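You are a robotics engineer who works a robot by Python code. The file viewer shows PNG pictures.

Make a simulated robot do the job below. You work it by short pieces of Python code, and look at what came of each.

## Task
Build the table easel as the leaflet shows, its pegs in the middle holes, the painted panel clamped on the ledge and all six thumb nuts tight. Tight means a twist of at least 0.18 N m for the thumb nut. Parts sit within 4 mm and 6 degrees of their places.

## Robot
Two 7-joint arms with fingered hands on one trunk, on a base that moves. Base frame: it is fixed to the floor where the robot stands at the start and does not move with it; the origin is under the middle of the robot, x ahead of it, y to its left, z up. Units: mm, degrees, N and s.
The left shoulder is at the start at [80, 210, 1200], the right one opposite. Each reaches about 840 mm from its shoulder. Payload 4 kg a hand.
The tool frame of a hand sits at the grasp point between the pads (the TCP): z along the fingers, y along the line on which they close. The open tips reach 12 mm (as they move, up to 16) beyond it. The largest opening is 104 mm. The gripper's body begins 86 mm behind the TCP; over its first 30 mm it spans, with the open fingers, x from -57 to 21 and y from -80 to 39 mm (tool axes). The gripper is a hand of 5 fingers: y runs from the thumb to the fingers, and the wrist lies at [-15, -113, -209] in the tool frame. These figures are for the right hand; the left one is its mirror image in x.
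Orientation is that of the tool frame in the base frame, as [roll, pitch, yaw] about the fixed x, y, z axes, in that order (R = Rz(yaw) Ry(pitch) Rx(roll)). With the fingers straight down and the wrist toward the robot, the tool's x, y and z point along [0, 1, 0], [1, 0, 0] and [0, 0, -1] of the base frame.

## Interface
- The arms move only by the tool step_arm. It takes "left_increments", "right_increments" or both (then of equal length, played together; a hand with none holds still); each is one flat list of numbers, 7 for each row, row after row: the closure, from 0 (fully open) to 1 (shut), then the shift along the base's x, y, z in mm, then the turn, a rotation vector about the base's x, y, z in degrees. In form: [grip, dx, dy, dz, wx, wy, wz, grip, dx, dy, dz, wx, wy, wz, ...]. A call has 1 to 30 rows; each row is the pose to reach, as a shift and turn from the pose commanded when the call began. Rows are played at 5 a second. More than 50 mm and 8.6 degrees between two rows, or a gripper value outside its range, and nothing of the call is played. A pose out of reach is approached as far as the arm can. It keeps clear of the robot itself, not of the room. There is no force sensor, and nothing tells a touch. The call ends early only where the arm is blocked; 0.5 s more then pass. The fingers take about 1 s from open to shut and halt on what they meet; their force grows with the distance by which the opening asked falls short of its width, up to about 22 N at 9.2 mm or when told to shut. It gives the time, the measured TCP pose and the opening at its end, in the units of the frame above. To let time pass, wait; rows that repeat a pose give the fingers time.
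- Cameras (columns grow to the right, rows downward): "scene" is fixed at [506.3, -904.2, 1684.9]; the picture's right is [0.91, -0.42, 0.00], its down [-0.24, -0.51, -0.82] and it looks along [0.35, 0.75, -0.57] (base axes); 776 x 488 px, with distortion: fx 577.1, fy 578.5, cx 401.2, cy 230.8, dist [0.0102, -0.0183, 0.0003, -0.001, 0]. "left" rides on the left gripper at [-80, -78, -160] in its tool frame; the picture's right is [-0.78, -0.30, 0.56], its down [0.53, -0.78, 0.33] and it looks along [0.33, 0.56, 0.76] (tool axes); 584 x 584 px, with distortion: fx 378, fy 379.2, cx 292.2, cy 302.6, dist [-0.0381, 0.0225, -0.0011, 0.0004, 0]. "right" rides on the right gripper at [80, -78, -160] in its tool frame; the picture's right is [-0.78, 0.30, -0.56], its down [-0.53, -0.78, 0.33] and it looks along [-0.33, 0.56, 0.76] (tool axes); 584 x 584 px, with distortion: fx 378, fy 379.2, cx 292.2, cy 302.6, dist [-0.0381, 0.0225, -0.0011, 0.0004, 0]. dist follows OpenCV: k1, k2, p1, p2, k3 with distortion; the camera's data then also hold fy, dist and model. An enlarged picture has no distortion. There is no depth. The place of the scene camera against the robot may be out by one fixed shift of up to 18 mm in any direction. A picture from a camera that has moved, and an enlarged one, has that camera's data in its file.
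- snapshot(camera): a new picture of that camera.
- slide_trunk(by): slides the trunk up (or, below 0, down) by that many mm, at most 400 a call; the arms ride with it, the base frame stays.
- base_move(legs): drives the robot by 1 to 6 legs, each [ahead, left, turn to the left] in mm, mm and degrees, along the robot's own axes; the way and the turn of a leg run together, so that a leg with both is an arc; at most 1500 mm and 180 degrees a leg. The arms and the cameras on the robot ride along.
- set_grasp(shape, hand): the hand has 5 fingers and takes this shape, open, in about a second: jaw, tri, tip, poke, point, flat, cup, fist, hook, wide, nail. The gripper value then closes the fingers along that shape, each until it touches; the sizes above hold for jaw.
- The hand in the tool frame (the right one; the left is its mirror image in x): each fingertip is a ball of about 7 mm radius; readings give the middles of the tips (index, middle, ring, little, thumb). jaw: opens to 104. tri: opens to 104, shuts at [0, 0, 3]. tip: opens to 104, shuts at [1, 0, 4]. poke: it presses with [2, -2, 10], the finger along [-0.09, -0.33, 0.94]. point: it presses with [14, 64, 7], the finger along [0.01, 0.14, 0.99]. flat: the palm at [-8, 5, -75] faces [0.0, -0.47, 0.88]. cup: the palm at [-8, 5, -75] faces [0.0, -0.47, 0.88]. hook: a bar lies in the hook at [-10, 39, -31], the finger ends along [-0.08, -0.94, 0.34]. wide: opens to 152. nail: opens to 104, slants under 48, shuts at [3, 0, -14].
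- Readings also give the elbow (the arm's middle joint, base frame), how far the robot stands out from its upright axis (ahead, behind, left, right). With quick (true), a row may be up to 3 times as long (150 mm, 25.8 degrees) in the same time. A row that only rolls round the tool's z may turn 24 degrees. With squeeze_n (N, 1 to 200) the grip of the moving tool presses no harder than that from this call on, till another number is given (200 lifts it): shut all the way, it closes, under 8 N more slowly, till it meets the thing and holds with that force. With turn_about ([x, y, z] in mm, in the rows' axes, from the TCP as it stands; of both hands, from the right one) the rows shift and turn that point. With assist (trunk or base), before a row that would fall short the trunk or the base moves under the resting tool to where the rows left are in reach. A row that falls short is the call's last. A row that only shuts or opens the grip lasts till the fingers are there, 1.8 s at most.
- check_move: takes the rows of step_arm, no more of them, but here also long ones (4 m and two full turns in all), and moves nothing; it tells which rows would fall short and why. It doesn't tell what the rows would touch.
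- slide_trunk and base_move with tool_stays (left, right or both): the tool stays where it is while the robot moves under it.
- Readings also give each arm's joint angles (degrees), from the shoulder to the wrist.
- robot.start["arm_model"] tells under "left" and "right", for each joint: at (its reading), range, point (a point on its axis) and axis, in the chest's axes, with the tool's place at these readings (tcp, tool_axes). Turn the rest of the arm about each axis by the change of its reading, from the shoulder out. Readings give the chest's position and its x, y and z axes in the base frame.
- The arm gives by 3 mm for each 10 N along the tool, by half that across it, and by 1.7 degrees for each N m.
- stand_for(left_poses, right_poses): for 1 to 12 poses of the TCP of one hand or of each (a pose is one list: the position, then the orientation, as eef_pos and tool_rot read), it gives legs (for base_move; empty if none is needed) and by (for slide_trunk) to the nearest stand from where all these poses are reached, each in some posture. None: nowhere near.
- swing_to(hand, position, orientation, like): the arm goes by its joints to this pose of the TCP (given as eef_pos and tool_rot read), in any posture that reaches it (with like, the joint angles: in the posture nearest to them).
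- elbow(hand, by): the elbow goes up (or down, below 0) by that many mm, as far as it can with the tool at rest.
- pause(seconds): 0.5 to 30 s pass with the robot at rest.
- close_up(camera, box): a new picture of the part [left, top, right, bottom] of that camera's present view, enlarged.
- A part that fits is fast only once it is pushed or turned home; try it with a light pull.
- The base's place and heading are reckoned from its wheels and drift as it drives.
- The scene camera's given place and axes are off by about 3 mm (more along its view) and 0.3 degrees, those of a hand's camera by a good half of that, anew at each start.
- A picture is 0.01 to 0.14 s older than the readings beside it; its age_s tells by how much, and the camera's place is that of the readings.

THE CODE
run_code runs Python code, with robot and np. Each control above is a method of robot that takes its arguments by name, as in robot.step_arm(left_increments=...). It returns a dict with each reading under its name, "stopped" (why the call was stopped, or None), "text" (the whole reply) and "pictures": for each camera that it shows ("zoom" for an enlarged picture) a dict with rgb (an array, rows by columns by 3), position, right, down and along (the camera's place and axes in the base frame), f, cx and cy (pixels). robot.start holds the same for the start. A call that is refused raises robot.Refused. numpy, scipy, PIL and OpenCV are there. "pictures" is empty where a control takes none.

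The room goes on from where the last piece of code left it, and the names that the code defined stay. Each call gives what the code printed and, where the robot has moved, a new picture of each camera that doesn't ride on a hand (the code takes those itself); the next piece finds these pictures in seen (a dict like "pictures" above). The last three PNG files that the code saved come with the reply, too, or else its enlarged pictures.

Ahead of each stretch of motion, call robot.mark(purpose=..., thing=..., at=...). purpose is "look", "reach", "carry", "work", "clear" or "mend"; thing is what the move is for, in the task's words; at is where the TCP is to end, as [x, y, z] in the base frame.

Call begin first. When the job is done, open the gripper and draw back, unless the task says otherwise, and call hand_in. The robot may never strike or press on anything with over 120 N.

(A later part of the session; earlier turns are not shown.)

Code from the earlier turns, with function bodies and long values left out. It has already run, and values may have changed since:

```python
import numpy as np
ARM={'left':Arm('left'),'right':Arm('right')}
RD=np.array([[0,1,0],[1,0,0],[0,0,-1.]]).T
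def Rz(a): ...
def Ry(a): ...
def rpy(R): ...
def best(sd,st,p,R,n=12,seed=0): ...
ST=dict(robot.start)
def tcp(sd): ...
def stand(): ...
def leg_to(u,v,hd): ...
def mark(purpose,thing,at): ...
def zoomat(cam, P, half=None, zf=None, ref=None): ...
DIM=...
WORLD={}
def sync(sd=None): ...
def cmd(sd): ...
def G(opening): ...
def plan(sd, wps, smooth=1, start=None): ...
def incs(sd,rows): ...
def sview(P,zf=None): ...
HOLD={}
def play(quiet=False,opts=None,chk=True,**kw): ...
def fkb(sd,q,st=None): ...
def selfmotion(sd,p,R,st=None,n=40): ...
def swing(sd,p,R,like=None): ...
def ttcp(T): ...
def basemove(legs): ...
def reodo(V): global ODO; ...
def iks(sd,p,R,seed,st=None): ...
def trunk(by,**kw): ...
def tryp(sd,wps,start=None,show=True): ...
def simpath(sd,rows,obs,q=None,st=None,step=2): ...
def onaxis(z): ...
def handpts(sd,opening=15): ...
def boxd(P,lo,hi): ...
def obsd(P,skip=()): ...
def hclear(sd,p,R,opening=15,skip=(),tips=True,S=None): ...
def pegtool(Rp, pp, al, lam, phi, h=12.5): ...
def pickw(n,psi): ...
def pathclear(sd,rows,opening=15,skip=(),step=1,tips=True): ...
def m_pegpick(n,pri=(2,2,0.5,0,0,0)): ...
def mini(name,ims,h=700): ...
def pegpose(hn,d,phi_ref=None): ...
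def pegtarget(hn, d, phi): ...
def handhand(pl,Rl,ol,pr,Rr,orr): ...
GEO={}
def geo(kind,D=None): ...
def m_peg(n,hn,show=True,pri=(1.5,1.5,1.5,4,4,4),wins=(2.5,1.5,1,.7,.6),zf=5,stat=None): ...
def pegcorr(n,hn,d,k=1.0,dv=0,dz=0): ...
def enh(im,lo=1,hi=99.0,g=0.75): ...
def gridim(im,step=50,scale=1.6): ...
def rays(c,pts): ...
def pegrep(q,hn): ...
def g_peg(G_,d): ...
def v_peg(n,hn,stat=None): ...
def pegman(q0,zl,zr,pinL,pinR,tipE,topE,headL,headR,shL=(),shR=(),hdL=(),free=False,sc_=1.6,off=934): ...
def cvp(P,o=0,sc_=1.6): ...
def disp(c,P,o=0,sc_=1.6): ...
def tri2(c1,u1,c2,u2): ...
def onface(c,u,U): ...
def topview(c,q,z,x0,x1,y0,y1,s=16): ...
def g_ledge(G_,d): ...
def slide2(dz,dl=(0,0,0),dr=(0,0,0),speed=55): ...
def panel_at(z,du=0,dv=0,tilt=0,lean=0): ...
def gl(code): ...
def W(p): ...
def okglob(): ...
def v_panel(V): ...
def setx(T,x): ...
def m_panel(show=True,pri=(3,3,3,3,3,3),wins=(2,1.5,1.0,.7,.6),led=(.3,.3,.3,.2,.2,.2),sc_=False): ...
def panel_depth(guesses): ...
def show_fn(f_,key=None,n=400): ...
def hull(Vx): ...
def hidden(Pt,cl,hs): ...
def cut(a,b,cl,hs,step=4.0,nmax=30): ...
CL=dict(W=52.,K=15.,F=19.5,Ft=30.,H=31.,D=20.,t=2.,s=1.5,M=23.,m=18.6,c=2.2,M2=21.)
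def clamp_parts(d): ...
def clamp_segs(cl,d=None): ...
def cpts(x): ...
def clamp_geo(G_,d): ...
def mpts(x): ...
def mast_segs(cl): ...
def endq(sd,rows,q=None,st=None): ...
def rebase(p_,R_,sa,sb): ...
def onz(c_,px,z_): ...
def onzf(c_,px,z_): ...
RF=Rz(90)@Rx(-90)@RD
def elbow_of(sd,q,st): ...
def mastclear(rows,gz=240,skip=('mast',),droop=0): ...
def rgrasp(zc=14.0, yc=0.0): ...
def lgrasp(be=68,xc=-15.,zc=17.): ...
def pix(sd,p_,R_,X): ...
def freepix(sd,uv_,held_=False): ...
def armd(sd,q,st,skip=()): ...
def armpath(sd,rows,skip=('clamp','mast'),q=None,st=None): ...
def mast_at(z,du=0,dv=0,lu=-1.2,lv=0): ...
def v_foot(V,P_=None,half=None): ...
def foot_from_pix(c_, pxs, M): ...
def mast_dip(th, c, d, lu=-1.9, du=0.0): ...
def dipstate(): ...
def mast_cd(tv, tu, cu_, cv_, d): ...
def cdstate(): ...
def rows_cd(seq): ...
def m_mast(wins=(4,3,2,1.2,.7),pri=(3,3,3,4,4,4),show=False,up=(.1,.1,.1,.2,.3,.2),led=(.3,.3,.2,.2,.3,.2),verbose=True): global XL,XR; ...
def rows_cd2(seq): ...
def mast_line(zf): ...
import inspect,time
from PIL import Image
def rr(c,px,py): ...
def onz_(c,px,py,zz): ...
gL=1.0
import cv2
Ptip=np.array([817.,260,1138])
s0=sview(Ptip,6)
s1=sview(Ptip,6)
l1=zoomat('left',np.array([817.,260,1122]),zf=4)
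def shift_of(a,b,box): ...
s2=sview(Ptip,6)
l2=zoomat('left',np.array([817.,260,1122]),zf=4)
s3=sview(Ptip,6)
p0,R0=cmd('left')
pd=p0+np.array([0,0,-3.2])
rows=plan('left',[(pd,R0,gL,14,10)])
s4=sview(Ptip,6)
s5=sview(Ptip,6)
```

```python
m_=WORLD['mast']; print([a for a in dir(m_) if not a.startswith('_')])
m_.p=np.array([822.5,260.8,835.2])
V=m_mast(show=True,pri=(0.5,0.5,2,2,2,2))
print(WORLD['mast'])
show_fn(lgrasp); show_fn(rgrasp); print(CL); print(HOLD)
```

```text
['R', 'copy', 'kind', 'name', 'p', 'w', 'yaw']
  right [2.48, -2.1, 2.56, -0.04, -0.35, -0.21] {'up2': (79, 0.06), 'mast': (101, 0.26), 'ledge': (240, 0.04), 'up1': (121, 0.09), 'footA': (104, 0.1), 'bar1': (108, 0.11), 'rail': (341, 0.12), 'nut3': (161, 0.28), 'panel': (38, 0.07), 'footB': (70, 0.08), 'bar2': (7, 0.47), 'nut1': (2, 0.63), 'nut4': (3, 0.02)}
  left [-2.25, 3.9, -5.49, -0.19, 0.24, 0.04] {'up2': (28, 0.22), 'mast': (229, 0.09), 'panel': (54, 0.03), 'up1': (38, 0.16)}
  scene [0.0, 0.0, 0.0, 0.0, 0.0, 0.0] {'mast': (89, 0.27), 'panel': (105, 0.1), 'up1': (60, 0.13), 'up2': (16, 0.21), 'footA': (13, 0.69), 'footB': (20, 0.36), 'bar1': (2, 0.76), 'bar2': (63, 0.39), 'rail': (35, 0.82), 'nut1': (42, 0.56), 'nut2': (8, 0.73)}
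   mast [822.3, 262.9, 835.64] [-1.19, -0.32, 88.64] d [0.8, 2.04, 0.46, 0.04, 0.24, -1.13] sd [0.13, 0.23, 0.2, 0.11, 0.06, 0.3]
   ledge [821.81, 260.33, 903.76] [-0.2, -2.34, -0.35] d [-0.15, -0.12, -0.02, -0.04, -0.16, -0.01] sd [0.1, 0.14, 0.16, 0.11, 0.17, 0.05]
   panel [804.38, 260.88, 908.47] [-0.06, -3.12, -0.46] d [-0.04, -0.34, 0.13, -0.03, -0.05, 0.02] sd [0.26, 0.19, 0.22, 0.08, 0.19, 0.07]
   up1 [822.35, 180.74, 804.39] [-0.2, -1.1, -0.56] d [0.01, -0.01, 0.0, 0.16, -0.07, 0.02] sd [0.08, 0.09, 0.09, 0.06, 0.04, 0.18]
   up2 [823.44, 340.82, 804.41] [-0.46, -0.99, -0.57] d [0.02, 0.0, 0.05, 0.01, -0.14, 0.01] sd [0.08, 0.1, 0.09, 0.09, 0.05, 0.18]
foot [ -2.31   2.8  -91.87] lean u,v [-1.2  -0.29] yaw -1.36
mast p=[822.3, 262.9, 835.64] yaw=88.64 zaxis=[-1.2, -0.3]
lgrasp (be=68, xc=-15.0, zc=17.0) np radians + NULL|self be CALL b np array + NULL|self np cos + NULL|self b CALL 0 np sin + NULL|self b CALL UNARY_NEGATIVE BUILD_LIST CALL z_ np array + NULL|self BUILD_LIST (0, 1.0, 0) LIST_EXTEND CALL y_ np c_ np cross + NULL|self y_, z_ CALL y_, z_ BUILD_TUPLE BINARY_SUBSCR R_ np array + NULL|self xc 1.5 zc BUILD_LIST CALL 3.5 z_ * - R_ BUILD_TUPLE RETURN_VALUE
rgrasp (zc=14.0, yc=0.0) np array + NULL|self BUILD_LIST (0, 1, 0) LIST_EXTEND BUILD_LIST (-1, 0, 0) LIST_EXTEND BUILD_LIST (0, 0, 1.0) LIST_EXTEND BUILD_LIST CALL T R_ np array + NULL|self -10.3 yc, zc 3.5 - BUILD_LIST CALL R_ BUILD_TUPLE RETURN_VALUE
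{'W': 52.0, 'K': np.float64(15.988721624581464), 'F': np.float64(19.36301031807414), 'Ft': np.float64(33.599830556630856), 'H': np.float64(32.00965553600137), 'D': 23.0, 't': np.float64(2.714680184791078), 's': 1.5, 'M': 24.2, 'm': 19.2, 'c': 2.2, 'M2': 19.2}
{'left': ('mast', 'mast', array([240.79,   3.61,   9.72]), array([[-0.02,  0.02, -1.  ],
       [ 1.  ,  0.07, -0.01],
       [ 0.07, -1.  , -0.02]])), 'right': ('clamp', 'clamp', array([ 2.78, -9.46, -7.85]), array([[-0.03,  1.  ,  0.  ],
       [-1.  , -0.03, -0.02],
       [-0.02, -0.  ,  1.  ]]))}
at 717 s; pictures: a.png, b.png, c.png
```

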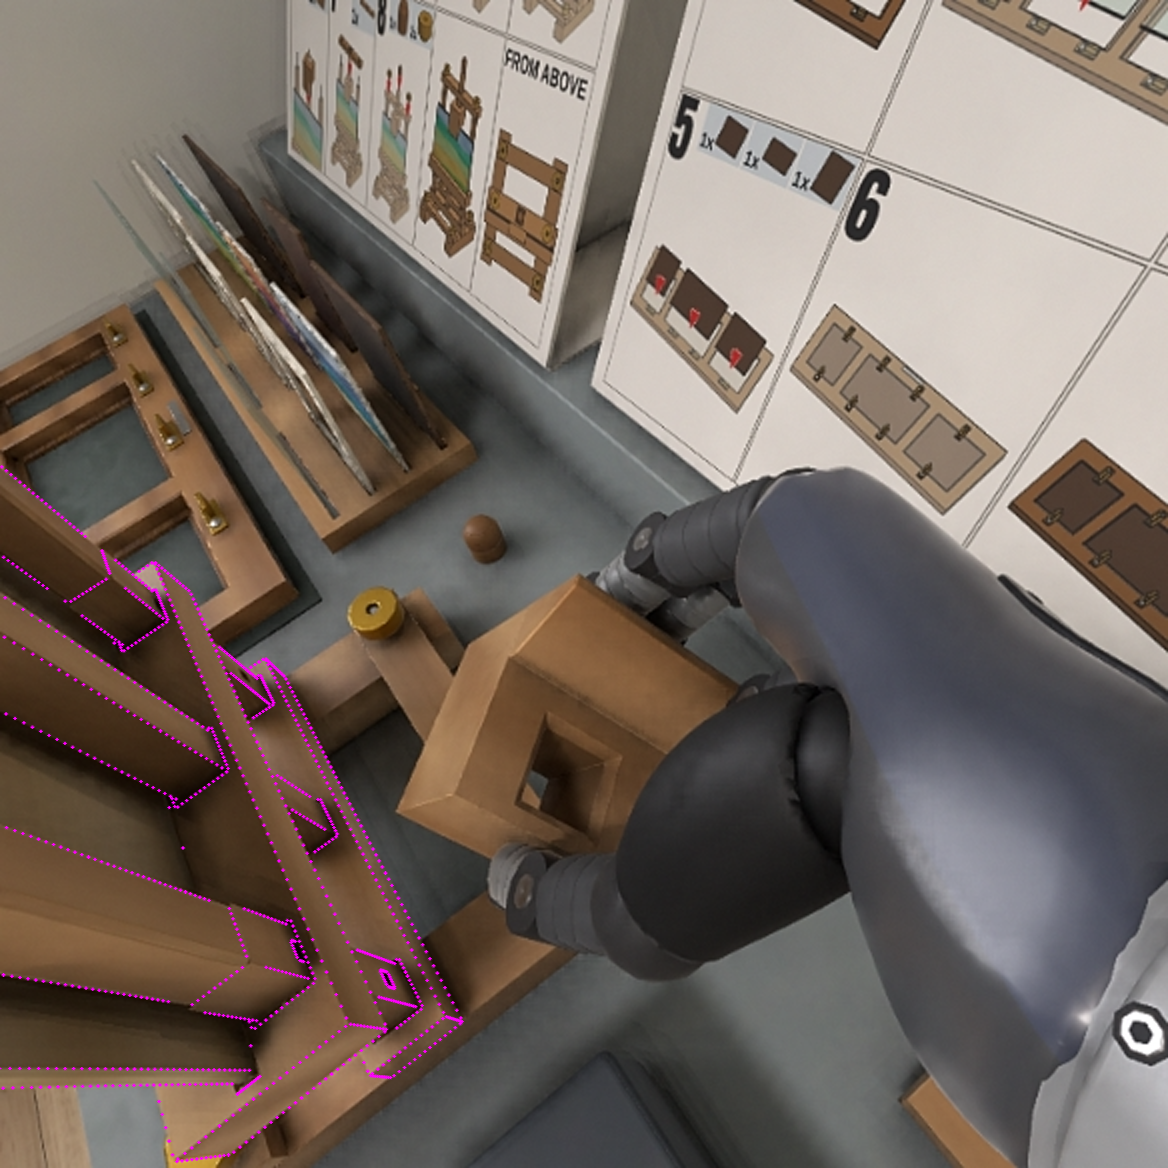

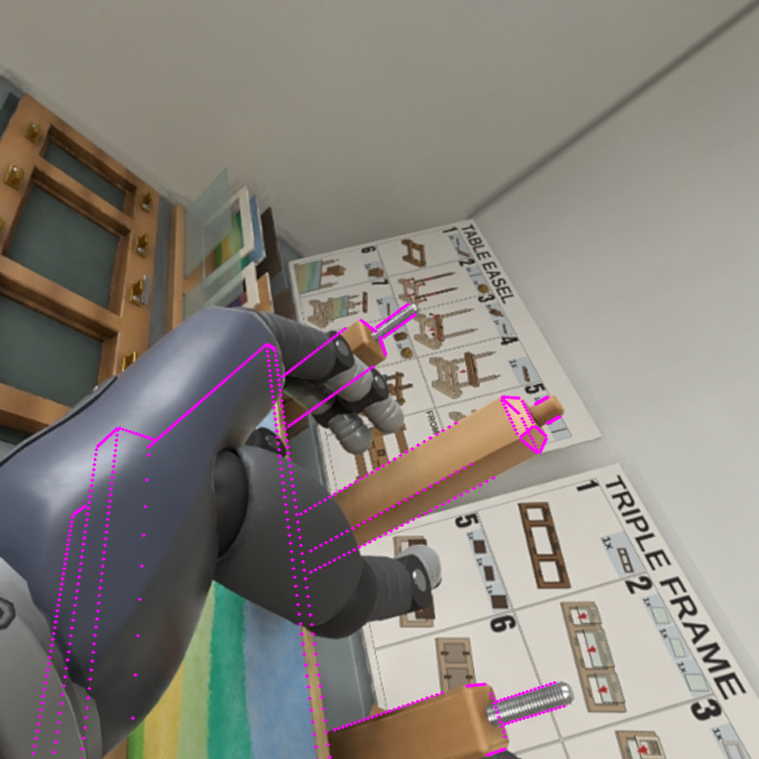

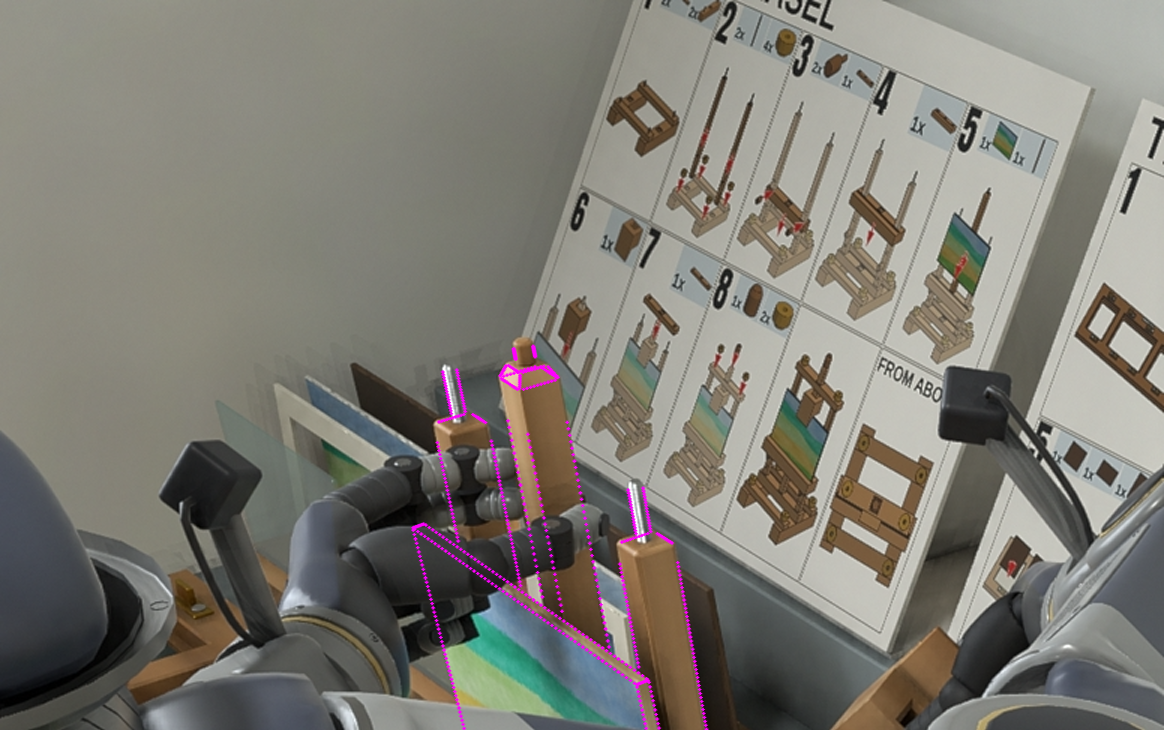

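```python
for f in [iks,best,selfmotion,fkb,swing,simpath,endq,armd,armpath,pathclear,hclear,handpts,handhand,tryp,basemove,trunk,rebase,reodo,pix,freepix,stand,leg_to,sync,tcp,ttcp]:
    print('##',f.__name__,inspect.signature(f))
for f in [iks,best,simpath,endq,armd,armpath,pathclear,hclear,handpts,handhand,swing,tryp]:
    show_fn(f); print()
```

```text
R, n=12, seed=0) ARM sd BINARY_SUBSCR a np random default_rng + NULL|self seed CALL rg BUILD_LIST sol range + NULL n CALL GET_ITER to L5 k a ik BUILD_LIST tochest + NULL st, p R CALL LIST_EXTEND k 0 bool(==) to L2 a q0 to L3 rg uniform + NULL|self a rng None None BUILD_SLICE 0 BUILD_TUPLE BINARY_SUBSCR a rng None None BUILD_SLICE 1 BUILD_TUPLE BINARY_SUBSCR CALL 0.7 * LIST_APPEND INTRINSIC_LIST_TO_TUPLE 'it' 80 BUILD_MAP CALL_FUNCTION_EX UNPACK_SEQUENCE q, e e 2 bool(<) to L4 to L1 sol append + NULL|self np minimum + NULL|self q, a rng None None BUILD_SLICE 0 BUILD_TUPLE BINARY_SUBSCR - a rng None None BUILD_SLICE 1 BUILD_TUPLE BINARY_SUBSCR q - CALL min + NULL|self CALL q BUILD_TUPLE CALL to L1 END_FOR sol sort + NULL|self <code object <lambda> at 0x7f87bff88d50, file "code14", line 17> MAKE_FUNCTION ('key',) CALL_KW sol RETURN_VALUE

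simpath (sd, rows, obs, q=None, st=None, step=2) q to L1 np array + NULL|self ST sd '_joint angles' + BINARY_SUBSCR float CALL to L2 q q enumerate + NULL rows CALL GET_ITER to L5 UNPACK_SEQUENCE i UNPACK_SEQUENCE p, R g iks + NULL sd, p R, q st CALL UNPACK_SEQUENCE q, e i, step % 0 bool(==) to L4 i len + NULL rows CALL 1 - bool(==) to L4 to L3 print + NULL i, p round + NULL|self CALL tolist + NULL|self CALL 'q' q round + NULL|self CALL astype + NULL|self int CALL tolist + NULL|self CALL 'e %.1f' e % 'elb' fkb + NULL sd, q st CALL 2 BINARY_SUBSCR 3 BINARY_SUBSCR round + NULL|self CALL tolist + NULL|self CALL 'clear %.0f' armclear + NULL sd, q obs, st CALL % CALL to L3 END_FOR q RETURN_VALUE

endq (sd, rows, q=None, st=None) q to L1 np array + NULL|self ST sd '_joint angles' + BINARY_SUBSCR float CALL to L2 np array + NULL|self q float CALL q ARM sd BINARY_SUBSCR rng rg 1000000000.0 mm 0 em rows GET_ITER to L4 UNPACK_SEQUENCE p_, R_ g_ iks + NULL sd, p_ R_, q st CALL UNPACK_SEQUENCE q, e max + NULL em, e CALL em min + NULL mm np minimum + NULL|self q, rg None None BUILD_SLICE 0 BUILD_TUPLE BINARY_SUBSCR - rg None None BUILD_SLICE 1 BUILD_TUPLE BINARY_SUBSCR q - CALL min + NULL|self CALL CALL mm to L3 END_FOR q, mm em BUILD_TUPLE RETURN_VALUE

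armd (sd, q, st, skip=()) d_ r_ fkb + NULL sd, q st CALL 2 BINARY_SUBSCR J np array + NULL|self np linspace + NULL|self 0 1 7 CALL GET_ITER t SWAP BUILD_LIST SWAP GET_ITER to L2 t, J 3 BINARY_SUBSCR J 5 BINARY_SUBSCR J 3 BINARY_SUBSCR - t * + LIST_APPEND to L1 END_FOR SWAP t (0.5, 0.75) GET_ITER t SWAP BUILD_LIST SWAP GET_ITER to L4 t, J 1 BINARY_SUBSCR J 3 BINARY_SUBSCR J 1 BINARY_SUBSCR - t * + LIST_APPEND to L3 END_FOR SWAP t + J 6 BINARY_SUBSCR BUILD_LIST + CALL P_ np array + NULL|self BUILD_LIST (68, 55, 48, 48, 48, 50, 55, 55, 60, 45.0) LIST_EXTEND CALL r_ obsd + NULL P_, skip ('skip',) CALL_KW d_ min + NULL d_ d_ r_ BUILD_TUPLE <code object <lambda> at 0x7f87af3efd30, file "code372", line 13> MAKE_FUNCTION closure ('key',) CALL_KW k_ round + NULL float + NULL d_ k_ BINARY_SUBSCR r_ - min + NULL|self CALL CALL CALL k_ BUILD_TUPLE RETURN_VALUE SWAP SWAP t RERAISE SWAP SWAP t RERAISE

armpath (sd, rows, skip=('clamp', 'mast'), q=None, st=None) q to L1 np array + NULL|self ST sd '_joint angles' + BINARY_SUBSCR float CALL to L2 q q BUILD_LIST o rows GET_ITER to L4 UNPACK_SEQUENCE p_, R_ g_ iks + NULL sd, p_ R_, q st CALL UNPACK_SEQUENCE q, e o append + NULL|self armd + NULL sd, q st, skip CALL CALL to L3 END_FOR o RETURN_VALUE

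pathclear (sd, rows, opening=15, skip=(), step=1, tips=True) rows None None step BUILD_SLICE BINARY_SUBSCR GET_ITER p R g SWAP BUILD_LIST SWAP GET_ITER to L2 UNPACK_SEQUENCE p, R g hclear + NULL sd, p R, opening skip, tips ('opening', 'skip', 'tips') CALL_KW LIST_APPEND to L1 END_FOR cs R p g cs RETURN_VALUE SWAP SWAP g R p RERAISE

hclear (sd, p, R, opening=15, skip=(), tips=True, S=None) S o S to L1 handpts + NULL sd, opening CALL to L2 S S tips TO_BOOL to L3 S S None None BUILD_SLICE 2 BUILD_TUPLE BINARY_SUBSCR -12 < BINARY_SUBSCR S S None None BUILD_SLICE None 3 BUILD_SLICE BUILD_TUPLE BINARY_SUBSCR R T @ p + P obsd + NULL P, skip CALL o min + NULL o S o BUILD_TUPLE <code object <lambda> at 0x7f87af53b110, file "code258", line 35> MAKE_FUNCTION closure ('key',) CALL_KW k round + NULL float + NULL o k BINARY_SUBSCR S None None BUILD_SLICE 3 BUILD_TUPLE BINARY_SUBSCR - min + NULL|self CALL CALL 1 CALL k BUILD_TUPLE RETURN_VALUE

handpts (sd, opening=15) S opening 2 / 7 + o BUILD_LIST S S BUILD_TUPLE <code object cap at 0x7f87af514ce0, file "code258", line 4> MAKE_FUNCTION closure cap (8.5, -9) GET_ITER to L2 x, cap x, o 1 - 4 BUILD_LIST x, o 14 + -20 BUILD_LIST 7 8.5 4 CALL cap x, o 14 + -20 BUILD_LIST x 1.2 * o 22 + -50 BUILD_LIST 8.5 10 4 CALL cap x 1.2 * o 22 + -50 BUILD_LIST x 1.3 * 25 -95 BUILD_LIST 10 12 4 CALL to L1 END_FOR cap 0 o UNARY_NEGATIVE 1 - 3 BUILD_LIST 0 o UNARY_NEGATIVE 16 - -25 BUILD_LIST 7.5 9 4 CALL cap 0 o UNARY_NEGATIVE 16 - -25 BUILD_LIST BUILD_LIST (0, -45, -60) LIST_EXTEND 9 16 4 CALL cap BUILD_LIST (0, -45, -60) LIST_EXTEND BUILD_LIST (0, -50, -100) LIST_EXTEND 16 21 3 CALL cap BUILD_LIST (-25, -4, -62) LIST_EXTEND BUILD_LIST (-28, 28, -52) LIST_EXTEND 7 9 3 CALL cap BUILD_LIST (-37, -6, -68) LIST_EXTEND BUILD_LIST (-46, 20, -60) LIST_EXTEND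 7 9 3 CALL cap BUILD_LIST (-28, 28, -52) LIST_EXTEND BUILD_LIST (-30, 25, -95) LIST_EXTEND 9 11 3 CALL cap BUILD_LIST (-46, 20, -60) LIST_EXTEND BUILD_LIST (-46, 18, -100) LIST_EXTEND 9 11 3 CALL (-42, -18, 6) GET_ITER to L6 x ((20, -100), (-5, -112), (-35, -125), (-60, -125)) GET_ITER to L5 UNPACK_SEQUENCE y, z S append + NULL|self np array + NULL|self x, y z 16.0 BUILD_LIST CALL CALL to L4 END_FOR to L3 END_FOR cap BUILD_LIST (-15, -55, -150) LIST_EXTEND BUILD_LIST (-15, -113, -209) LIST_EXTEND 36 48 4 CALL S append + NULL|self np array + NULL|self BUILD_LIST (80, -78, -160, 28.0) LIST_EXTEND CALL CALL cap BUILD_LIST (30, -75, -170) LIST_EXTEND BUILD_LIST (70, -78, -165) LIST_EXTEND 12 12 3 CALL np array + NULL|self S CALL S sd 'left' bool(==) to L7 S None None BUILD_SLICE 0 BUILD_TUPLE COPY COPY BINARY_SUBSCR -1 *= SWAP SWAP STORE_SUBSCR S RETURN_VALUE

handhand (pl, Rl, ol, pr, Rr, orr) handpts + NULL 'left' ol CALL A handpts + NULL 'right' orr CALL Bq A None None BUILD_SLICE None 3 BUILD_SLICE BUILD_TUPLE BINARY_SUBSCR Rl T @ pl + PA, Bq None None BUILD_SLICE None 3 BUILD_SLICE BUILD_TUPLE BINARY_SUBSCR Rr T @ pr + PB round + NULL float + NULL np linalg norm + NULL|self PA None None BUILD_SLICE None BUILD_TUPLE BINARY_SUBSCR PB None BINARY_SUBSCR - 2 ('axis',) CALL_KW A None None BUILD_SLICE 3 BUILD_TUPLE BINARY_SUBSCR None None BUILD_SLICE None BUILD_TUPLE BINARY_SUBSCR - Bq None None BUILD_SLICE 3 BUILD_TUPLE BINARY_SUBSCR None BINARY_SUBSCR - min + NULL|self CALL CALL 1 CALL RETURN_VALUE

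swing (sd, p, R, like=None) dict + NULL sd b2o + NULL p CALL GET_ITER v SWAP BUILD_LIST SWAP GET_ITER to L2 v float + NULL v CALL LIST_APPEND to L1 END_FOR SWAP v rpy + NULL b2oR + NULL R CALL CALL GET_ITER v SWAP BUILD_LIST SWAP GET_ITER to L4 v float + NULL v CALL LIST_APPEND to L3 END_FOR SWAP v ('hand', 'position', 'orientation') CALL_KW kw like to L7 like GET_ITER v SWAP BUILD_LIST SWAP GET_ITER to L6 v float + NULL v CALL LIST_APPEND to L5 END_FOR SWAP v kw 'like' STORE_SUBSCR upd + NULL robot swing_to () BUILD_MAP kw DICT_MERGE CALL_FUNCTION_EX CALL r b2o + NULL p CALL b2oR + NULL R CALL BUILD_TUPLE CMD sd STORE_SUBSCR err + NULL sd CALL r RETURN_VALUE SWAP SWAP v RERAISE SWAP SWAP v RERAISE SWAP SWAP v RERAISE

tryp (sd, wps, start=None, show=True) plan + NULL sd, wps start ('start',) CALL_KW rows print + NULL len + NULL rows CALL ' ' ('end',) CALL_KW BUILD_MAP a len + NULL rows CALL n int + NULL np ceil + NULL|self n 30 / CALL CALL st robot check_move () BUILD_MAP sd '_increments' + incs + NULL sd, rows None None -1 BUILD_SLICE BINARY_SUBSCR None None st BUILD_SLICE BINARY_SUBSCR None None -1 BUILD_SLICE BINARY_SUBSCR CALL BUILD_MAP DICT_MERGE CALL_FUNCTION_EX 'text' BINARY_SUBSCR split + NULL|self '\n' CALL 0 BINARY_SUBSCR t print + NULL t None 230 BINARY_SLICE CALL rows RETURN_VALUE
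at 717 s; pictures: none, as the robot has not moved
```

```python
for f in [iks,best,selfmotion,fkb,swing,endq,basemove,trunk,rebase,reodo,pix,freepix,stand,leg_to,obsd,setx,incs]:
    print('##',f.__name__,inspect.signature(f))
show_fn(obsd); show_fn(iks); show_fn(pix); show_fn(freepix); show_fn(basemove); show_fn(trunk)
print(stand())
```

```text
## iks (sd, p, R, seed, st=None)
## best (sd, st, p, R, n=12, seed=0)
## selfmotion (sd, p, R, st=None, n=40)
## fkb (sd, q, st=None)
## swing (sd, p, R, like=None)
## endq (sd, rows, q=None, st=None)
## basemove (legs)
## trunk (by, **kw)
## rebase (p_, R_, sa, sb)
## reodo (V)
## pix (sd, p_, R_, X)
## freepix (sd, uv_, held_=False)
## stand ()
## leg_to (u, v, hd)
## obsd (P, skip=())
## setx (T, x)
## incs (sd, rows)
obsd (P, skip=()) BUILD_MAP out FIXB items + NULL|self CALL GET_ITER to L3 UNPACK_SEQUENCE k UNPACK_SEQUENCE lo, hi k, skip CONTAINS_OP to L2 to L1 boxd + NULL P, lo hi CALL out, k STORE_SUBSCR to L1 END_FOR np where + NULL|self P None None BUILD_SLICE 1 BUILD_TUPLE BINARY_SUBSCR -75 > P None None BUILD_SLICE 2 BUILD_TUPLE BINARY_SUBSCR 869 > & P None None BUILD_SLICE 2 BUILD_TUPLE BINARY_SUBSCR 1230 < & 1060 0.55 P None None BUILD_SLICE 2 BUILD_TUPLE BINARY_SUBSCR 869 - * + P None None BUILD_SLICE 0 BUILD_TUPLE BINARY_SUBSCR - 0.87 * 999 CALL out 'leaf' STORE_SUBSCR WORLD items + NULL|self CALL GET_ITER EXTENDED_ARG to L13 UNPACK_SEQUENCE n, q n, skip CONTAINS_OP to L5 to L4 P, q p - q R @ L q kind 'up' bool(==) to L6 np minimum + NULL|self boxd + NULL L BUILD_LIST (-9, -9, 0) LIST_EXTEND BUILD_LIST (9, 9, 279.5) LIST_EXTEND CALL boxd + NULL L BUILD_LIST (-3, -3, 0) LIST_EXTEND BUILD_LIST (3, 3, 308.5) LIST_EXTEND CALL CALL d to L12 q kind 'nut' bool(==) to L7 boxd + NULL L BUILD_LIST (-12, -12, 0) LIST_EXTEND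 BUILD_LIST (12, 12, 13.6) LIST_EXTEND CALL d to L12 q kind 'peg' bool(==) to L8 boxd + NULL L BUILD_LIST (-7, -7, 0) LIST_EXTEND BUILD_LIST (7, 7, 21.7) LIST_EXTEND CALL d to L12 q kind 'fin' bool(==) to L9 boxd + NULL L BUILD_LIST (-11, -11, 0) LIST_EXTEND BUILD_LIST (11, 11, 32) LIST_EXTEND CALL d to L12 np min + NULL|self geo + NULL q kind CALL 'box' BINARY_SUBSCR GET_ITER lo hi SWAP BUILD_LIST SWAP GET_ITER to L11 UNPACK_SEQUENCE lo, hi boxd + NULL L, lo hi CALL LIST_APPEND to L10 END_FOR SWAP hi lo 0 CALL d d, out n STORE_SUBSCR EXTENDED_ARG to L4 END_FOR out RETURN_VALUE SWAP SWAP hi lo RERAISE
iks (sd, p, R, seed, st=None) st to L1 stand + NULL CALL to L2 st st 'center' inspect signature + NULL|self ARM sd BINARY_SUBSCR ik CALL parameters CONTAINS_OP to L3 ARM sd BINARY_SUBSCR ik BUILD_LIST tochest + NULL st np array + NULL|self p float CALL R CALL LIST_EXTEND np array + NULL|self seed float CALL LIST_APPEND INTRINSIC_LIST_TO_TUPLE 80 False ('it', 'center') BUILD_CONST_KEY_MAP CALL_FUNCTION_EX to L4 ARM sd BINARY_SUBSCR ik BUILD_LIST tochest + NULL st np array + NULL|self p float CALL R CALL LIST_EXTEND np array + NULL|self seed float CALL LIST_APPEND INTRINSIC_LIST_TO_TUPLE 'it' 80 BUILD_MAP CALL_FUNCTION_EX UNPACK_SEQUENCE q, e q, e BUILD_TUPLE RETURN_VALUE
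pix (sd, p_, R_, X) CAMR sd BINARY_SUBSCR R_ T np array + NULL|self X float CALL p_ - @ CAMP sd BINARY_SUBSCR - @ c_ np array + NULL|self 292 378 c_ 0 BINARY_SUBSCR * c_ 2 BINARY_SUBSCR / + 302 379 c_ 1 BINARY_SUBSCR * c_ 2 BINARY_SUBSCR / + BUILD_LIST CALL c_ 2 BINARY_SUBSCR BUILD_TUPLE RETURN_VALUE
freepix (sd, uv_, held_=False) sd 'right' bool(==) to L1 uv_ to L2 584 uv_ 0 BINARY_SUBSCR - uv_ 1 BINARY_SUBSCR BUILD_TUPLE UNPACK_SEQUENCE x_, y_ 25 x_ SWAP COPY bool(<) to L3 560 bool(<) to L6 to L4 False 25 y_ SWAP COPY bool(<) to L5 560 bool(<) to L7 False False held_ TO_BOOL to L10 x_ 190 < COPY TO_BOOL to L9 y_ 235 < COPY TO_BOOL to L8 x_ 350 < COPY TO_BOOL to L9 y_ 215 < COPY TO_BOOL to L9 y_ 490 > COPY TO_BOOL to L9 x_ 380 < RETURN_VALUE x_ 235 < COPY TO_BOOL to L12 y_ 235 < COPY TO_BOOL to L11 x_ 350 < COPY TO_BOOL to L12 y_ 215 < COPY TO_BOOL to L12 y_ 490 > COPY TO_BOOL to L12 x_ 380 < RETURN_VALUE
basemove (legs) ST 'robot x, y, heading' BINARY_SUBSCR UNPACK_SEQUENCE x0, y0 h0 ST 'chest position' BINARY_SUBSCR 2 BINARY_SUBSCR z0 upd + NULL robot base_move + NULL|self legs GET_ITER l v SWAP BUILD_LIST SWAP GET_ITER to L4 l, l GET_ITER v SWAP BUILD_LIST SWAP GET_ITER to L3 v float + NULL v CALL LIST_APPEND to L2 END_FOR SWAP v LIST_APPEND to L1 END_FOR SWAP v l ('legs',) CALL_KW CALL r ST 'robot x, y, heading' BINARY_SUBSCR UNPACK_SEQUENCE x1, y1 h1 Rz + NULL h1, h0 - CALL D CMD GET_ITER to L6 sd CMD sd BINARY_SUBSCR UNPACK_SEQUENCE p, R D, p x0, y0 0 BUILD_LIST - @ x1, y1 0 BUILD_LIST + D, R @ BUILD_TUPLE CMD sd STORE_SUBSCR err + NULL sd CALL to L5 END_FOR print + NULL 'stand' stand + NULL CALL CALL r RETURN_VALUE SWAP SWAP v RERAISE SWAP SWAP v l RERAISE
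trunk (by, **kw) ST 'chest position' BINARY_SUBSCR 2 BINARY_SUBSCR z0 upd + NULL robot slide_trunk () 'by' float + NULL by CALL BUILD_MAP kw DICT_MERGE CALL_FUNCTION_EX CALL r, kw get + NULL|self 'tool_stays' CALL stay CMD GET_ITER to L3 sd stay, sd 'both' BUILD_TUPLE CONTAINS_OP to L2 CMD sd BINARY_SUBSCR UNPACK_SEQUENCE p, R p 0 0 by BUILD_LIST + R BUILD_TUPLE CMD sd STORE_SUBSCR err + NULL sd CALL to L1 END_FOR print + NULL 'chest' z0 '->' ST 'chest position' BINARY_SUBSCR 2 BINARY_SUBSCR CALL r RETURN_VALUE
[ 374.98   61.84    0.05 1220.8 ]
at 717 s; pictures: none, as the robot has not moved
```

```python
DIM['mast']['W']=18.0
try: GEO.pop('mast',None)
except Exception as e: print(e)
WORLD['mast'].p=np.array([822.4,261.2,835.5]); WORLD['mast'].R=Ry(-1.2)@Rz(89.6)
HOLD.pop('left',None)
def lg2(be,sg,xc=-13.,zc=17.):
    b_=np.radians(be); z_=np.array([np.cos(b_),0,-np.sin(b_)]); y_=np.array([0,sg*1.0,0])
    R_=np.c_[np.cross(y_,z_),y_,z_]
    return np.array([xc,sg*1.5,zc])-3.5*z_,R_
ph,Rh=HOLD['right'][2],HOLD['right'][3]
Rr_c=Rh.T; pr_c=-Rh.T@ph     # right tool in clamp coords
Rm=Ry(-1.2)@Rz(-0.4); 
def mast_at(zq): return WORLD['mast'].p+WORLD['mast'].R[:,2]*(zq-WORLD['mast'].p[2])/WORLD['mast'].R[2,2]
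for sg in (1,-1):
  for be in (10,20,30,45,55,68):
    pl,Rl=lg2(be,sg)
    hh=[handhand(pl-d*Rl[:,2],Rl,o_,pr_c,Rr_c,50) for d,o_ in ((0,52),(0,74),(30,74))]
    hh2=min(handhand(pl,Rl,52,pr_c-d*Rr_c[:,2],Rr_c,66) for d in (0,10,20,40))
    pw=mast_at(1036.5)+Rm@pl; Rw=Rm@Rl
    print(sg,be,hh,hh2,hclear('left',pw,Rw,52,skip=('clamp',)),hclear('left',pw,Rw,70,skip=('clamp',)),hclear('left',pw,Rw,52,skip=('clamp','panel')))
t0=time.time(); 
for i in range(20): iks('left',np.array([780,260,1100.]),RF,ST['left_joint angles'])
print((time.time()-t0)/20)
```

```text
1 10 [11.2, 11.2, 18.1] 5.7 (1.9, 'panel') (1.9, 'panel') (16.4, 'mast')
1 20 [16.8, 18.7, 20.1] 12.7 (1.6, 'panel') (1.6, 'panel') (16.4, 'mast')
1 30 [17.7, 24.7, 22.6] 18.6 (1.9, 'panel') (2.0, 'panel') (16.4, 'mast')
1 45 [19.3, 26.7, 26.9] 24.5 (3.3, 'panel') (3.3, 'panel') (16.4, 'mast')
1 55 [19.4, 26.7, 30.0] 25.8 (4.4, 'panel') (4.4, 'panel') (16.4, 'mast')
1 68 [19.5, 26.8, 33.9] 26.1 (6.2, 'panel') (6.2, 'panel') (14.9, 'up2')
-1 10 [17.0, 26.5, 17.8] 20.5 (2.3, 'panel') (2.3, 'panel') (16.4, 'mast')
-1 20 [16.4, 26.0, 18.7] 20.3 (2.1, 'panel') (2.1, 'panel') (16.4, 'mast')
-1 30 [16.0, 25.4, 20.3] 20.6 (2.3, 'panel') (2.3, 'panel') (16.4, 'mast')
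-1 45 [15.8, 24.3, 23.7] 20.8 (3.5, 'panel') (3.5, 'panel') (11.6, 'mast')
-1 55 [15.1, 23.7, 26.5] 21.1 (1.0, 'mast') (1.0, 'mast') (1.0, 'mast')
-1 68 [14.5, 23.2, 30.3] 20.3 (-6.6, 'mast') (-6.6, 'mast') (-6.6, 'mast')
0.002862679958343506
at 717 s; pictures: none, as the robot has not moved
```

```python
from scipy.spatial.transform import Rotation as Rot, Slerp
def rdist(A_,B_): return np.degrees(np.linalg.norm(Rot.from_matrix(A_@B_.T).as_rotvec()))
def seg(pa,Ra,pb,Rb,ds=70,da=18):
    n=int(max(1,np.ceil(np.linalg.norm(pb-pa)/ds),np.ceil(rdist(Ra,Rb)/da)))
    rv=Rot.from_matrix(Rb@Ra.T).as_rotvec()
    return [(pa+(pb-pa)*k/n,Rot.from_rotvec(rv*k/n).as_matrix()@Ra,0) for k in range(1,n+1)]
def endq2(sd,rows,q,st,lim=4):
    rg=ARM[sd].rng; mm=1e9; tr=0
    for p_,R_,g_ in rows:
        q2,e=iks(sd,p_,R_,q,st)
        if e>2: return q,-1,999
        tr+=np.abs(q2-q).max(); q=q2
        mm=min(mm,np.minimum(q-rg[:,0],rg[:,1]-q).min())
        if mm<lim: return q,mm,999
    return q,mm,tr
pL0,RL0=cmd('left'); pR0,RR0=cmd('right')
qL0=np.array(ST['left_joint angles'],float); qR0=np.array(ST['right_joint angles'],float)
st0=stand()
# first: where can the left place from?
pLb=pL0+np.array([-70,-10,40.])
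for dz in (0,100,180):
    st=st0.copy(); st[3]+=dz
    for sg,be in ((1,30),(1,45),(1,60),(1,68),(-1,20),(-1,30),(-1,45)):
        pl,Rl=lg2(be,sg,zc=20)
        o=[]
        for zq in (1150,1036.5):
            s_=best('left',st,mast_at(zq)+Rm@pl,Rm@Rl,n=10)
            o.append((round(s_[0][0]),s_[0][1].round().astype(int).tolist()) if s_ else None)
        print(dz,sg,be,o)
```

```text
0 1 30 [(14, [-66, 39, 31, 133, 98, 92, -99]), (16, [-52, 4, 15, 131, 114, 97, -64])]
0 1 45 [(16, [-62, 54, 31, 126, 92, 99, -117]), (19, [-86, 33, 61, 128, -76, -88, 86])]
0 1 60 [(13, [-92, 111, 72, 116, -140, -54, 78]), (15, [-88, 109, 98, 121, -135, -34, 90])]
0 1 68 [(11, [-87, 113, 73, 110, -143, -61, 74]), (17, [-84, 107, 95, 116, -134, -44, 82])]
0 -1 20 [(11, [-94, -52, 123, 136, 85, -63, -82]), (15, [-60, -15, 87, 132, 73, -74, -118])]
0 -1 30 [(16, [63, 49, -34, 131, -98, 88, 107]), (15, [-83, -33, 102, 132, 75, -70, -97])]
0 -1 45 [(23, [61, 63, -36, 122, -90, 92, 121]), (17, [58, 30, -36, 126, -112, 98, 98])]
100 1 30 [(15, [-53, 6, 16, 132, 113, 98, -68]), (27, [-35, -12, -2, 120, 115, 86, -40])]
100 1 45 [(18, [-84, 37, 59, 129, -78, -87, 83]), (19, [-85, 95, 128, 122, 7, 4, -16])]
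100 1 60 [(13, [-89, 111, 97, 122, -139, -35, 92]), (21, [-86, 26, 70, 118, -67, -93, 89])]
100 1 68 [(13, [-85, 111, 94, 116, -139, -44, 84]), (20, [-78, 34, 66, 114, -72, -95, 79])]
100 -1 20 [(13, [-68, -19, 94, 134, 75, -71, -113]), (26, [-39, -30, 52, 121, 84, -50, -141])]
100 -1 30 [(14, [-85, -36, 106, 133, 76, -69, -93]), (24, [66, -10, -32, 123, 59, -89, -134])]
100 -1 45 [(20, [62, 35, -41, 127, -108, 95, 102]), (25, [-80, -28, 92, 122, 68, -74, -98])]
180 1 30 [(22, [-35, -8, -2, 125, 115, 90, -47]), (36, [-36, -16, -1, 107, 113, 79, -25])]
180 1 45 [(21, [-86, 102, 124, 125, 4, 6, -19]), (28, [-30, -9, -3, 111, 125, 87, -47])]
180 1 60 [(22, [-82, 33, 65, 121, -73, -93, 81]), (17, [-87, 3, 60, 110, -49, -98, 113])]
180 1 68 [(19, [-75, 40, 62, 116, -77, -96, 73]), (16, [-91, 23, 79, 108, -62, -89, 94])]
180 -1 20 [(21, [72, -14, -33, 126, 65, -89, -144]), (40, [1, -20, 23, 107, -98, 62, 18])]
180 -1 30 [(20, [-49, -15, 72, 127, 68, -75, -118]), (36, [12, -15, 15, 111, -113, 72, 34])]
180 -1 45 [(20, [-87, -34, 99, 125, 71, -74, -90]), (34, [-55, -18, 68, 113, 63, -71, -116])]
at 717 s; pictures: none, as the robot has not moved
```

```python
rng_=np.random.default_rng(1)
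Rs=Rot.random(40000,random_state=3).as_matrix()
def rd_many(A_,B_): 
    t_=np.einsum('nij,ij->n',A_,B_); return np.degrees(np.arccos(np.clip((t_-1)/2,-1,1)))
cands=[]
for sg,be in ((1,30),(1,45),(1,60),(-1,20),(-1,30),(-1,42)):
    pl,Rl=lg2(be,sg,zc=20)
    a1=rd_many(Rs@Rr_c,RR0); a2=rd_many(Rs@Rl,RL0); a3=rd_many(Rs,Rm)
    # right hand later goes back to pointing down
    a4=rd_many(Rs@Rr_c,Rz(0)@RD)
    c_=a1+a2+a3+0.5*a4
    idx=np.argsort(c_)[:1500]
    print(sg,be,c_[idx[0]].round(),a1[idx[0]].round(),a2[idx[0]].round(),a3[idx[0]].round(),c_[idx[-1]].round())
    cands+= [(c_[i],sg,be,i) for i in idx]
```

```text
1 30 243.0 137.0 3.0 28.0 302.0
1 45 237.0 124.0 1.0 45.0 296.0
1 60 232.0 107.0 6.0 60.0 291.0
-1 20 329.0 20.0 128.0 147.0 364.0
-1 30 326.0 20.0 126.0 147.0 362.0
-1 42 323.0 21.0 119.0 146.0 359.0
at 717 s; pictures: none, as the robot has not moved
```

```python
def evalho(st,dz,sg,be,pc,Rc):
    up=np.array([0,0,dz])
    pl,Rl=lg2(be,sg,zc=20)
    pr_,Rr_=pc+Rc@pr_c,Rc@Rr_c
    pl_,Rl_=pc+Rc@pl,Rc@Rl
    # quick reach filter
    for sd,p_,R_ in (('right',pr_,Rr_),('left',pl_,Rl_)):
        w_=p_+R_@np.array([-15 if sd=='right' else 15,-113,-209.])
        sh=np.array([st[0]+80,st[1]+(210 if sd=='left' else -210),st[3]])
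        d_=np.linalg.norm(w_-sh)
        if d_<240 or d_>560 or w_[0]<st[0]+130: return None
    q1,m1,t1=endq2('right',seg(pR0+up,RR0,pr_,Rr_),qR0,st)
    if t1>900: return None
    pb=pLb+up
    pre=pl_-60*Rl_[:,2]
    q2,m2,t2=endq2('left',seg(pL0+up,RL0,pb,RL0)+seg(pb,RL0,pre,Rl_)+seg(pre,Rl_,pl_,Rl_),qL0,st)
    if t2>900: return None
    ph_=mast_at(1160)+Rm@pl; pf_=mast_at(1036.5)+Rm@pl
    q3,m3,t3=endq2('left',seg(pl_,Rl_,ph_,Rm@Rl)+seg(ph_,Rm@Rl,pf_,Rm@Rl),q2,st)
    if t3>900: return None
    return (min(m1,m2,m3),round(t1),round(t2),round(t3),round(m1),round(m2),round(m3),q1.round().astype(int).tolist(),q2.round().astype(int).tolist(),q3.round().astype(int).tolist())
res=[];t0=time.time();n_=0
while time.time()-t0<100:
    c_,sg,be,i=cands[rng_.integers(len(cands))]
    dz=rng_.choice([100,180]); st=st0.copy(); st[3]+=dz
    pc=np.array([rng_.uniform(650,950),rng_.uniform(-120,260),rng_.uniform(1130,1450)])
    o=evalho(st,dz,sg,be,pc,Rs[i]); n_+=1
    if o: res.append((o,dz,sg,be,pc,i,c_))
print(n_,len(res))
res.sort(key=lambda r:sum(r[0][1:4])-4*min(r[0][0],20))
for r_ in res[:15]: print(r_[0][1:],r_[1:4],r_[4].round(),r_[5],round(r_[6]))
```

```text
11574 17
(58, 186, 178, 28, 9, 9, [43, 64, -69, 61, 136, -80, -58], [-7, 21, -9, 94, 55, -57, 63], [45, 2, -18, 122, 55, -94, -114]) (np.int64(100), -1, 42) [ 891.  -56. 1150.] 33897 359
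(58, 230, 163, 32, 14, 15, [33, 66, -74, 39, 132, -77, -58], [-15, 33, 8, 50, 79, -61, 33], [34, -7, -6, 113, 54, -85, -130]) (np.int64(180), -1, 42) [ 948.  -72. 1134.] 28902 358
(30, 238, 164, 34, 8, 11, [38, 70, -76, 61, 130, -60, -30], [1, 44, -8, 53, 82, -79, 50], [55, 2, -28, 122, 55, -94, -114]) (np.int64(100), -1, 42) [ 949.  -12. 1141.] 10513 358
(35, 222, 174, 31, 6, 19, [41, 93, -65, 60, 132, -72, -30], [5, 55, -26, 69, 94, -58, 60], [75, 3, -49, 122, 56, -93, -113]) (np.int64(100), -1, 42) [ 946.  -62. 1337.] 22456 359
(47, 235, 174, 39, 11, 18, [44, 72, -77, 68, 125, -62, -47], [-16, 36, 15, 61, 72, -73, 27], [24, -14, 5, 111, 66, -75, -147]) (np.int64(180), -1, 30) [ 929.  -48. 1211.] 5047 361
(40, 193, 204, 30, 5, 14, [45, 72, -71, 70, 134, -72, -40], [6, 34, -19, 91, 64, -72, 70], [66, -10, -32, 123, 59, -89, -134]) (np.int64(100), -1, 30) [ 886.  -35. 1202.] 5525 361
(54, 208, 179, 29, 6, 11, [24, 67, -66, 55, 135, -66, -54], [-3, 27, 15, 88, 62, -81, 49], [28, -7, -1, 113, 55, -84, -130]) (np.int64(180), -1, 42) [ 925.   83. 1244.] 33897 359
(51, 214, 188, 35, 8, 18, [39, 63, -76, 65, 129, -65, -50], [-15, 25, 18, 81, 60, -79, 41], [18, -15, 10, 111, 66, -73, -147]) (np.int64(180), -1, 30) [ 896.    4. 1182.] 4508 361
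(45, 197, 210, 26, 8, 20, [41, 78, -64, 56, 138, -78, -45], [7, 47, -31, 80, 73, -55, 73], [87, -13, -52, 113, 48, -92, -137]) (np.int64(180), -1, 42) [ 937.  -78. 1332.] 33761 357
(53, 215, 183, 37, 7, 15, [52, 51, -79, 77, 127, -57, -53], [-16, 27, 18, 79, 55, -87, 37], [17, -15, 11, 111, 66, -73, -146]) (np.int64(180), -1, 30) [ 867.   -4. 1158.] 5073 361
(47, 225, 183, 41, 8, 9, [60, 69, -82, 90, 123, -60, -39], [-41, 23, 39, 87, 63, -78, 38], [-2, -16, 26, 111, 69, -68, -144]) (np.int64(180), -1, 30) [ 837.  -56. 1215.] 9281 361
(51, 210, 182, 30, 5, 14, [26, 66, -64, 61, 134, -59, -51], [8, 37, 2, 83, 66, -86, 51], [43, -7, -14, 113, 54, -85, -131]) (np.int64(180), -1, 42) [ 934.   88. 1275.] 7922 358
(46, 232, 176, 39, 7, 12, [25, 72, -73, 62, 125, -55, -46], [-1, 40, 16, 70, 60, -93, 29], [28, -15, 4, 121, 71, -77, -147]) (np.int64(100), -1, 20) [ 939.   89. 1153.] 674 363
(65, 234, 154, 36, 13, 6, [55, 58, -76, 69, 128, -69, -65], [-48, 28, 51, 72, 62, -68, 20], [-8, -8, 32, 113, 58, -80, -127]) (np.int64(180), -1, 42) [ 887.  -84. 1164.] 30883 358
(60, 206, 198, 39, 8, 10, [68, 60, -82, 93, 124, -63, -54], [-36, 19, 25, 96, 52, -74, 36], [-3, -21, 25, 107, 83, -61, -162]) (np.int64(180), -1, 20) [ 816.  -71. 1201.] 39298 363
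at 717 s; pictures: none, as the robot has not moved
```

```python
def score(o): return -1e9 if o is None else 6*min(o[0],28)-0.6*sum(o[1:4])+0.5*(min(o[5],30)+min(o[6],30))
st=st0.copy(); st[3]+=180
out=[]
for be,pc,i in ((32,[929,-48,1211],5047),(36,[937,-78,1332],33761),(36,[948,-72,1134],28902),(32,[867,-4,1158],5073)):
    pc=np.array(pc,float); Rc=Rs[i]; o=evalho(st,180,-1,be,pc,Rc); sb=score(o)
    t0=time.time()
    while time.time()-t0<25:
        k=rng_.uniform(0.3,1.2)
        pc2=pc+rng_.normal(0,25*k,3); Rc2=Rot.from_rotvec(np.radians(rng_.normal(0,8*k,3))).as_matrix()@Rc
        if pc2[0]>950 or pc2[2]<1120: continue
        o2=evalho(st,180,-1,be,pc2,Rc2); s2_=score(o2)
        if s2_>sb: sb,o,pc,Rc=s2_,o2,pc2,Rc2
    out.append((sb,be,pc,Rc,o))
    print(round(sb),be,pc.round(),o[1:] if o else None,'zr',(Rc@Rr_c)[:,2].round(2),'zl',(Rc@lg2(be,-1)[1])[:,2].round(2),'yl',(Rc@lg2(be,-1)[1])[:,1].round(2))
```

```text
-164 32 [ 909. -120. 1203.] (65, 222, 168, 30, 15, 19, [42, 76, -76, 54, 128, -85, -64], [-39, 22, 21, 73, 80, -39, 25], [6, -14, 19, 112, 66, -72, -142]) zr [-0.21  0.35 -0.91] zl [-0.05 -0.97  0.23] yl [ 0.96 -0.11 -0.26]
-109 36 [ 922. -247. 1337.] (73, 160, 128, 17, 15, 16, [51, 88, -65, 43, 133, -98, -72], [-6, 61, -68, 60, 30, 6, 124], [91, 69, -131, 112, -60, 5, 42]) zr [ 0.03  0.43 -0.9 ] zl [-0.16 -0.97  0.2 ] yl [ 0.98 -0.17 -0.05]
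-161 36 [ 896. -145. 1144.] (68, 204, 177, 26, 15, 19, [45, 67, -76, 46, 132, -89, -68], [-25, 23, 0, 68, 74, -39, 39], [27, -11, 2, 112, 60, -79, -138]) zr [-0.29  0.54 -0.79] zl [-0.11 -0.99  0.12] yl [ 0.89 -0.15 -0.43]
-163 32 [ 888. -148. 1181.] (71, 207, 175, 31, 15, 19, [53, 67, -74, 59, 130, -84, -71], [-28, 23, 3, 74, 70, -38, 32], [21, -13, 8, 112, 64, -75, -144]) zr [-0.12  0.53 -0.84] zl [-0.13 -0.99  0.04] yl [ 0.96 -0.13 -0.23]
at 717 s; pictures: none, as the robot has not moved
```

```python
sb,BE,pcH,RcH,o=out[3]
pcH=np.array([888,-140,1190.])
plc,Rlc=lg2(BE,-1,zc=20)
prH,RrH=pcH+RcH@pr_c,RcH@Rr_c
plH,RlH=pcH+RcH@plc,RcH@Rlc
print(evalho(st,180,-1,BE,pcH,RcH))
print(prH,rpy(RrH),plH,rpy(RlH))
up=np.array([0,0,180.])
# step 1 at the present trunk height
wL=[(pL0+np.array([-45,0,12.]),RL0,G(50),120,40),(pLb,RL0,G(60),160,40)]
rowsL=plan('left',wL)
wR=[(pR0+np.array([10,-60,25.]),RR0,1.0,200,35),(prH-up,RrH,1.0,220,38)]
rowsR=tryp('right',wR)
tryp('left',wL)
print(pathclear('left',rowsL,46,skip=('clamp',)))
print(pathclear('right',rowsR,50,skip=('clamp',)))
print(armpath('right',rowsR))
print(endq('right',rowsR))
pre=plH-65*RlH[:,2]
r2=plan('left',[(pre,RlH,G(76),220,38)],start=(pLb+up,RL0,G(60)))
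print(pathclear('left',r2,70,skip=('clamp',)))
qb,_,_=endq('left',rowsL)
print(armpath('left',r2,skip=('clamp',),q=qb,st=st))
print(endq('left',r2,qb,st))
```

```text
(np.float64(14.833681610130952), 69, 205, 178, 32, 15, 19, [52, 68, -74, 61, 130, -83, -69], [-27, 22, 3, 77, 68, -40, 34], [21, -13, 7, 112, 64, -75, -144])
[ 892.18 -128.4  1187.38] [149.7  -14.1  170.53] [ 890.34 -115.37 1178.91] [ -80.72   76.44 -178.42]
10 every row is in reach
5 every row is in reach
[(9.8, 'mast'), (20.3, 'mast'), (36.1, 'mast'), (50.5, 'mast'), (57.1, 'mast')]
[(78.3, 'ledge'), (98.3, 'leaf'), (105.7, 'leaf'), (109.4, 'printer'), (108.7, 'printer'), (115.3, 'printer'), (129.7, 'printer'), (145.4, 'printer'), (161.4, 'printer'), (170.7, 'printer')]
[(146, 'leaf'), (148, 'leaf'), (154, 'leaf'), (202, 'shelf'), (211, 'shelf'), (224, 'shelf'), (232, 'holder'), (210, 'wshelf'), (185, 'wshelf'), (174, 'wshelf')]
(array([ 52.35,  67.51, -73.57,  60.82, 129.96, -83.26, -69.3 ]), np.float64(31.740974974182706), np.float64(5.421319572523037e-13))
[(151.0, 'mast'), (137.3, 'mast'), (126.1, 'mast'), (115.4, 'mast'), (104.9, 'mast'), (93.0, 'up1'), (79.3, 'up1'), (70.2, 'up1'), (56.3, 'up1'), (52.5, 'up1'), (58.5, 'up1'), (57.1, 'up1'), (43.2, 'up1'), (26.8, 'up1'), (19.7, 'up1')]
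[(229, 'mast'), (224, 'mast'), (216, 'up1'), (205, 'up1'), (192, 'up1'), (177, 'up1'), (159, 'up1'), (140, 'up1'), (119, 'up1'), (97, 'up1'), (75, 'up1'), (56, 'up1'), (45, 'up1'), (20, 'up1'), (13, 'up1')]
(array([-20.43,  19.52,   6.64,  79.78,  71.47, -49.91,  29.78]), np.float64(14.733666508925893), np.float64(7.719492820026795e-13))
at 717 s; pictures: scene
```

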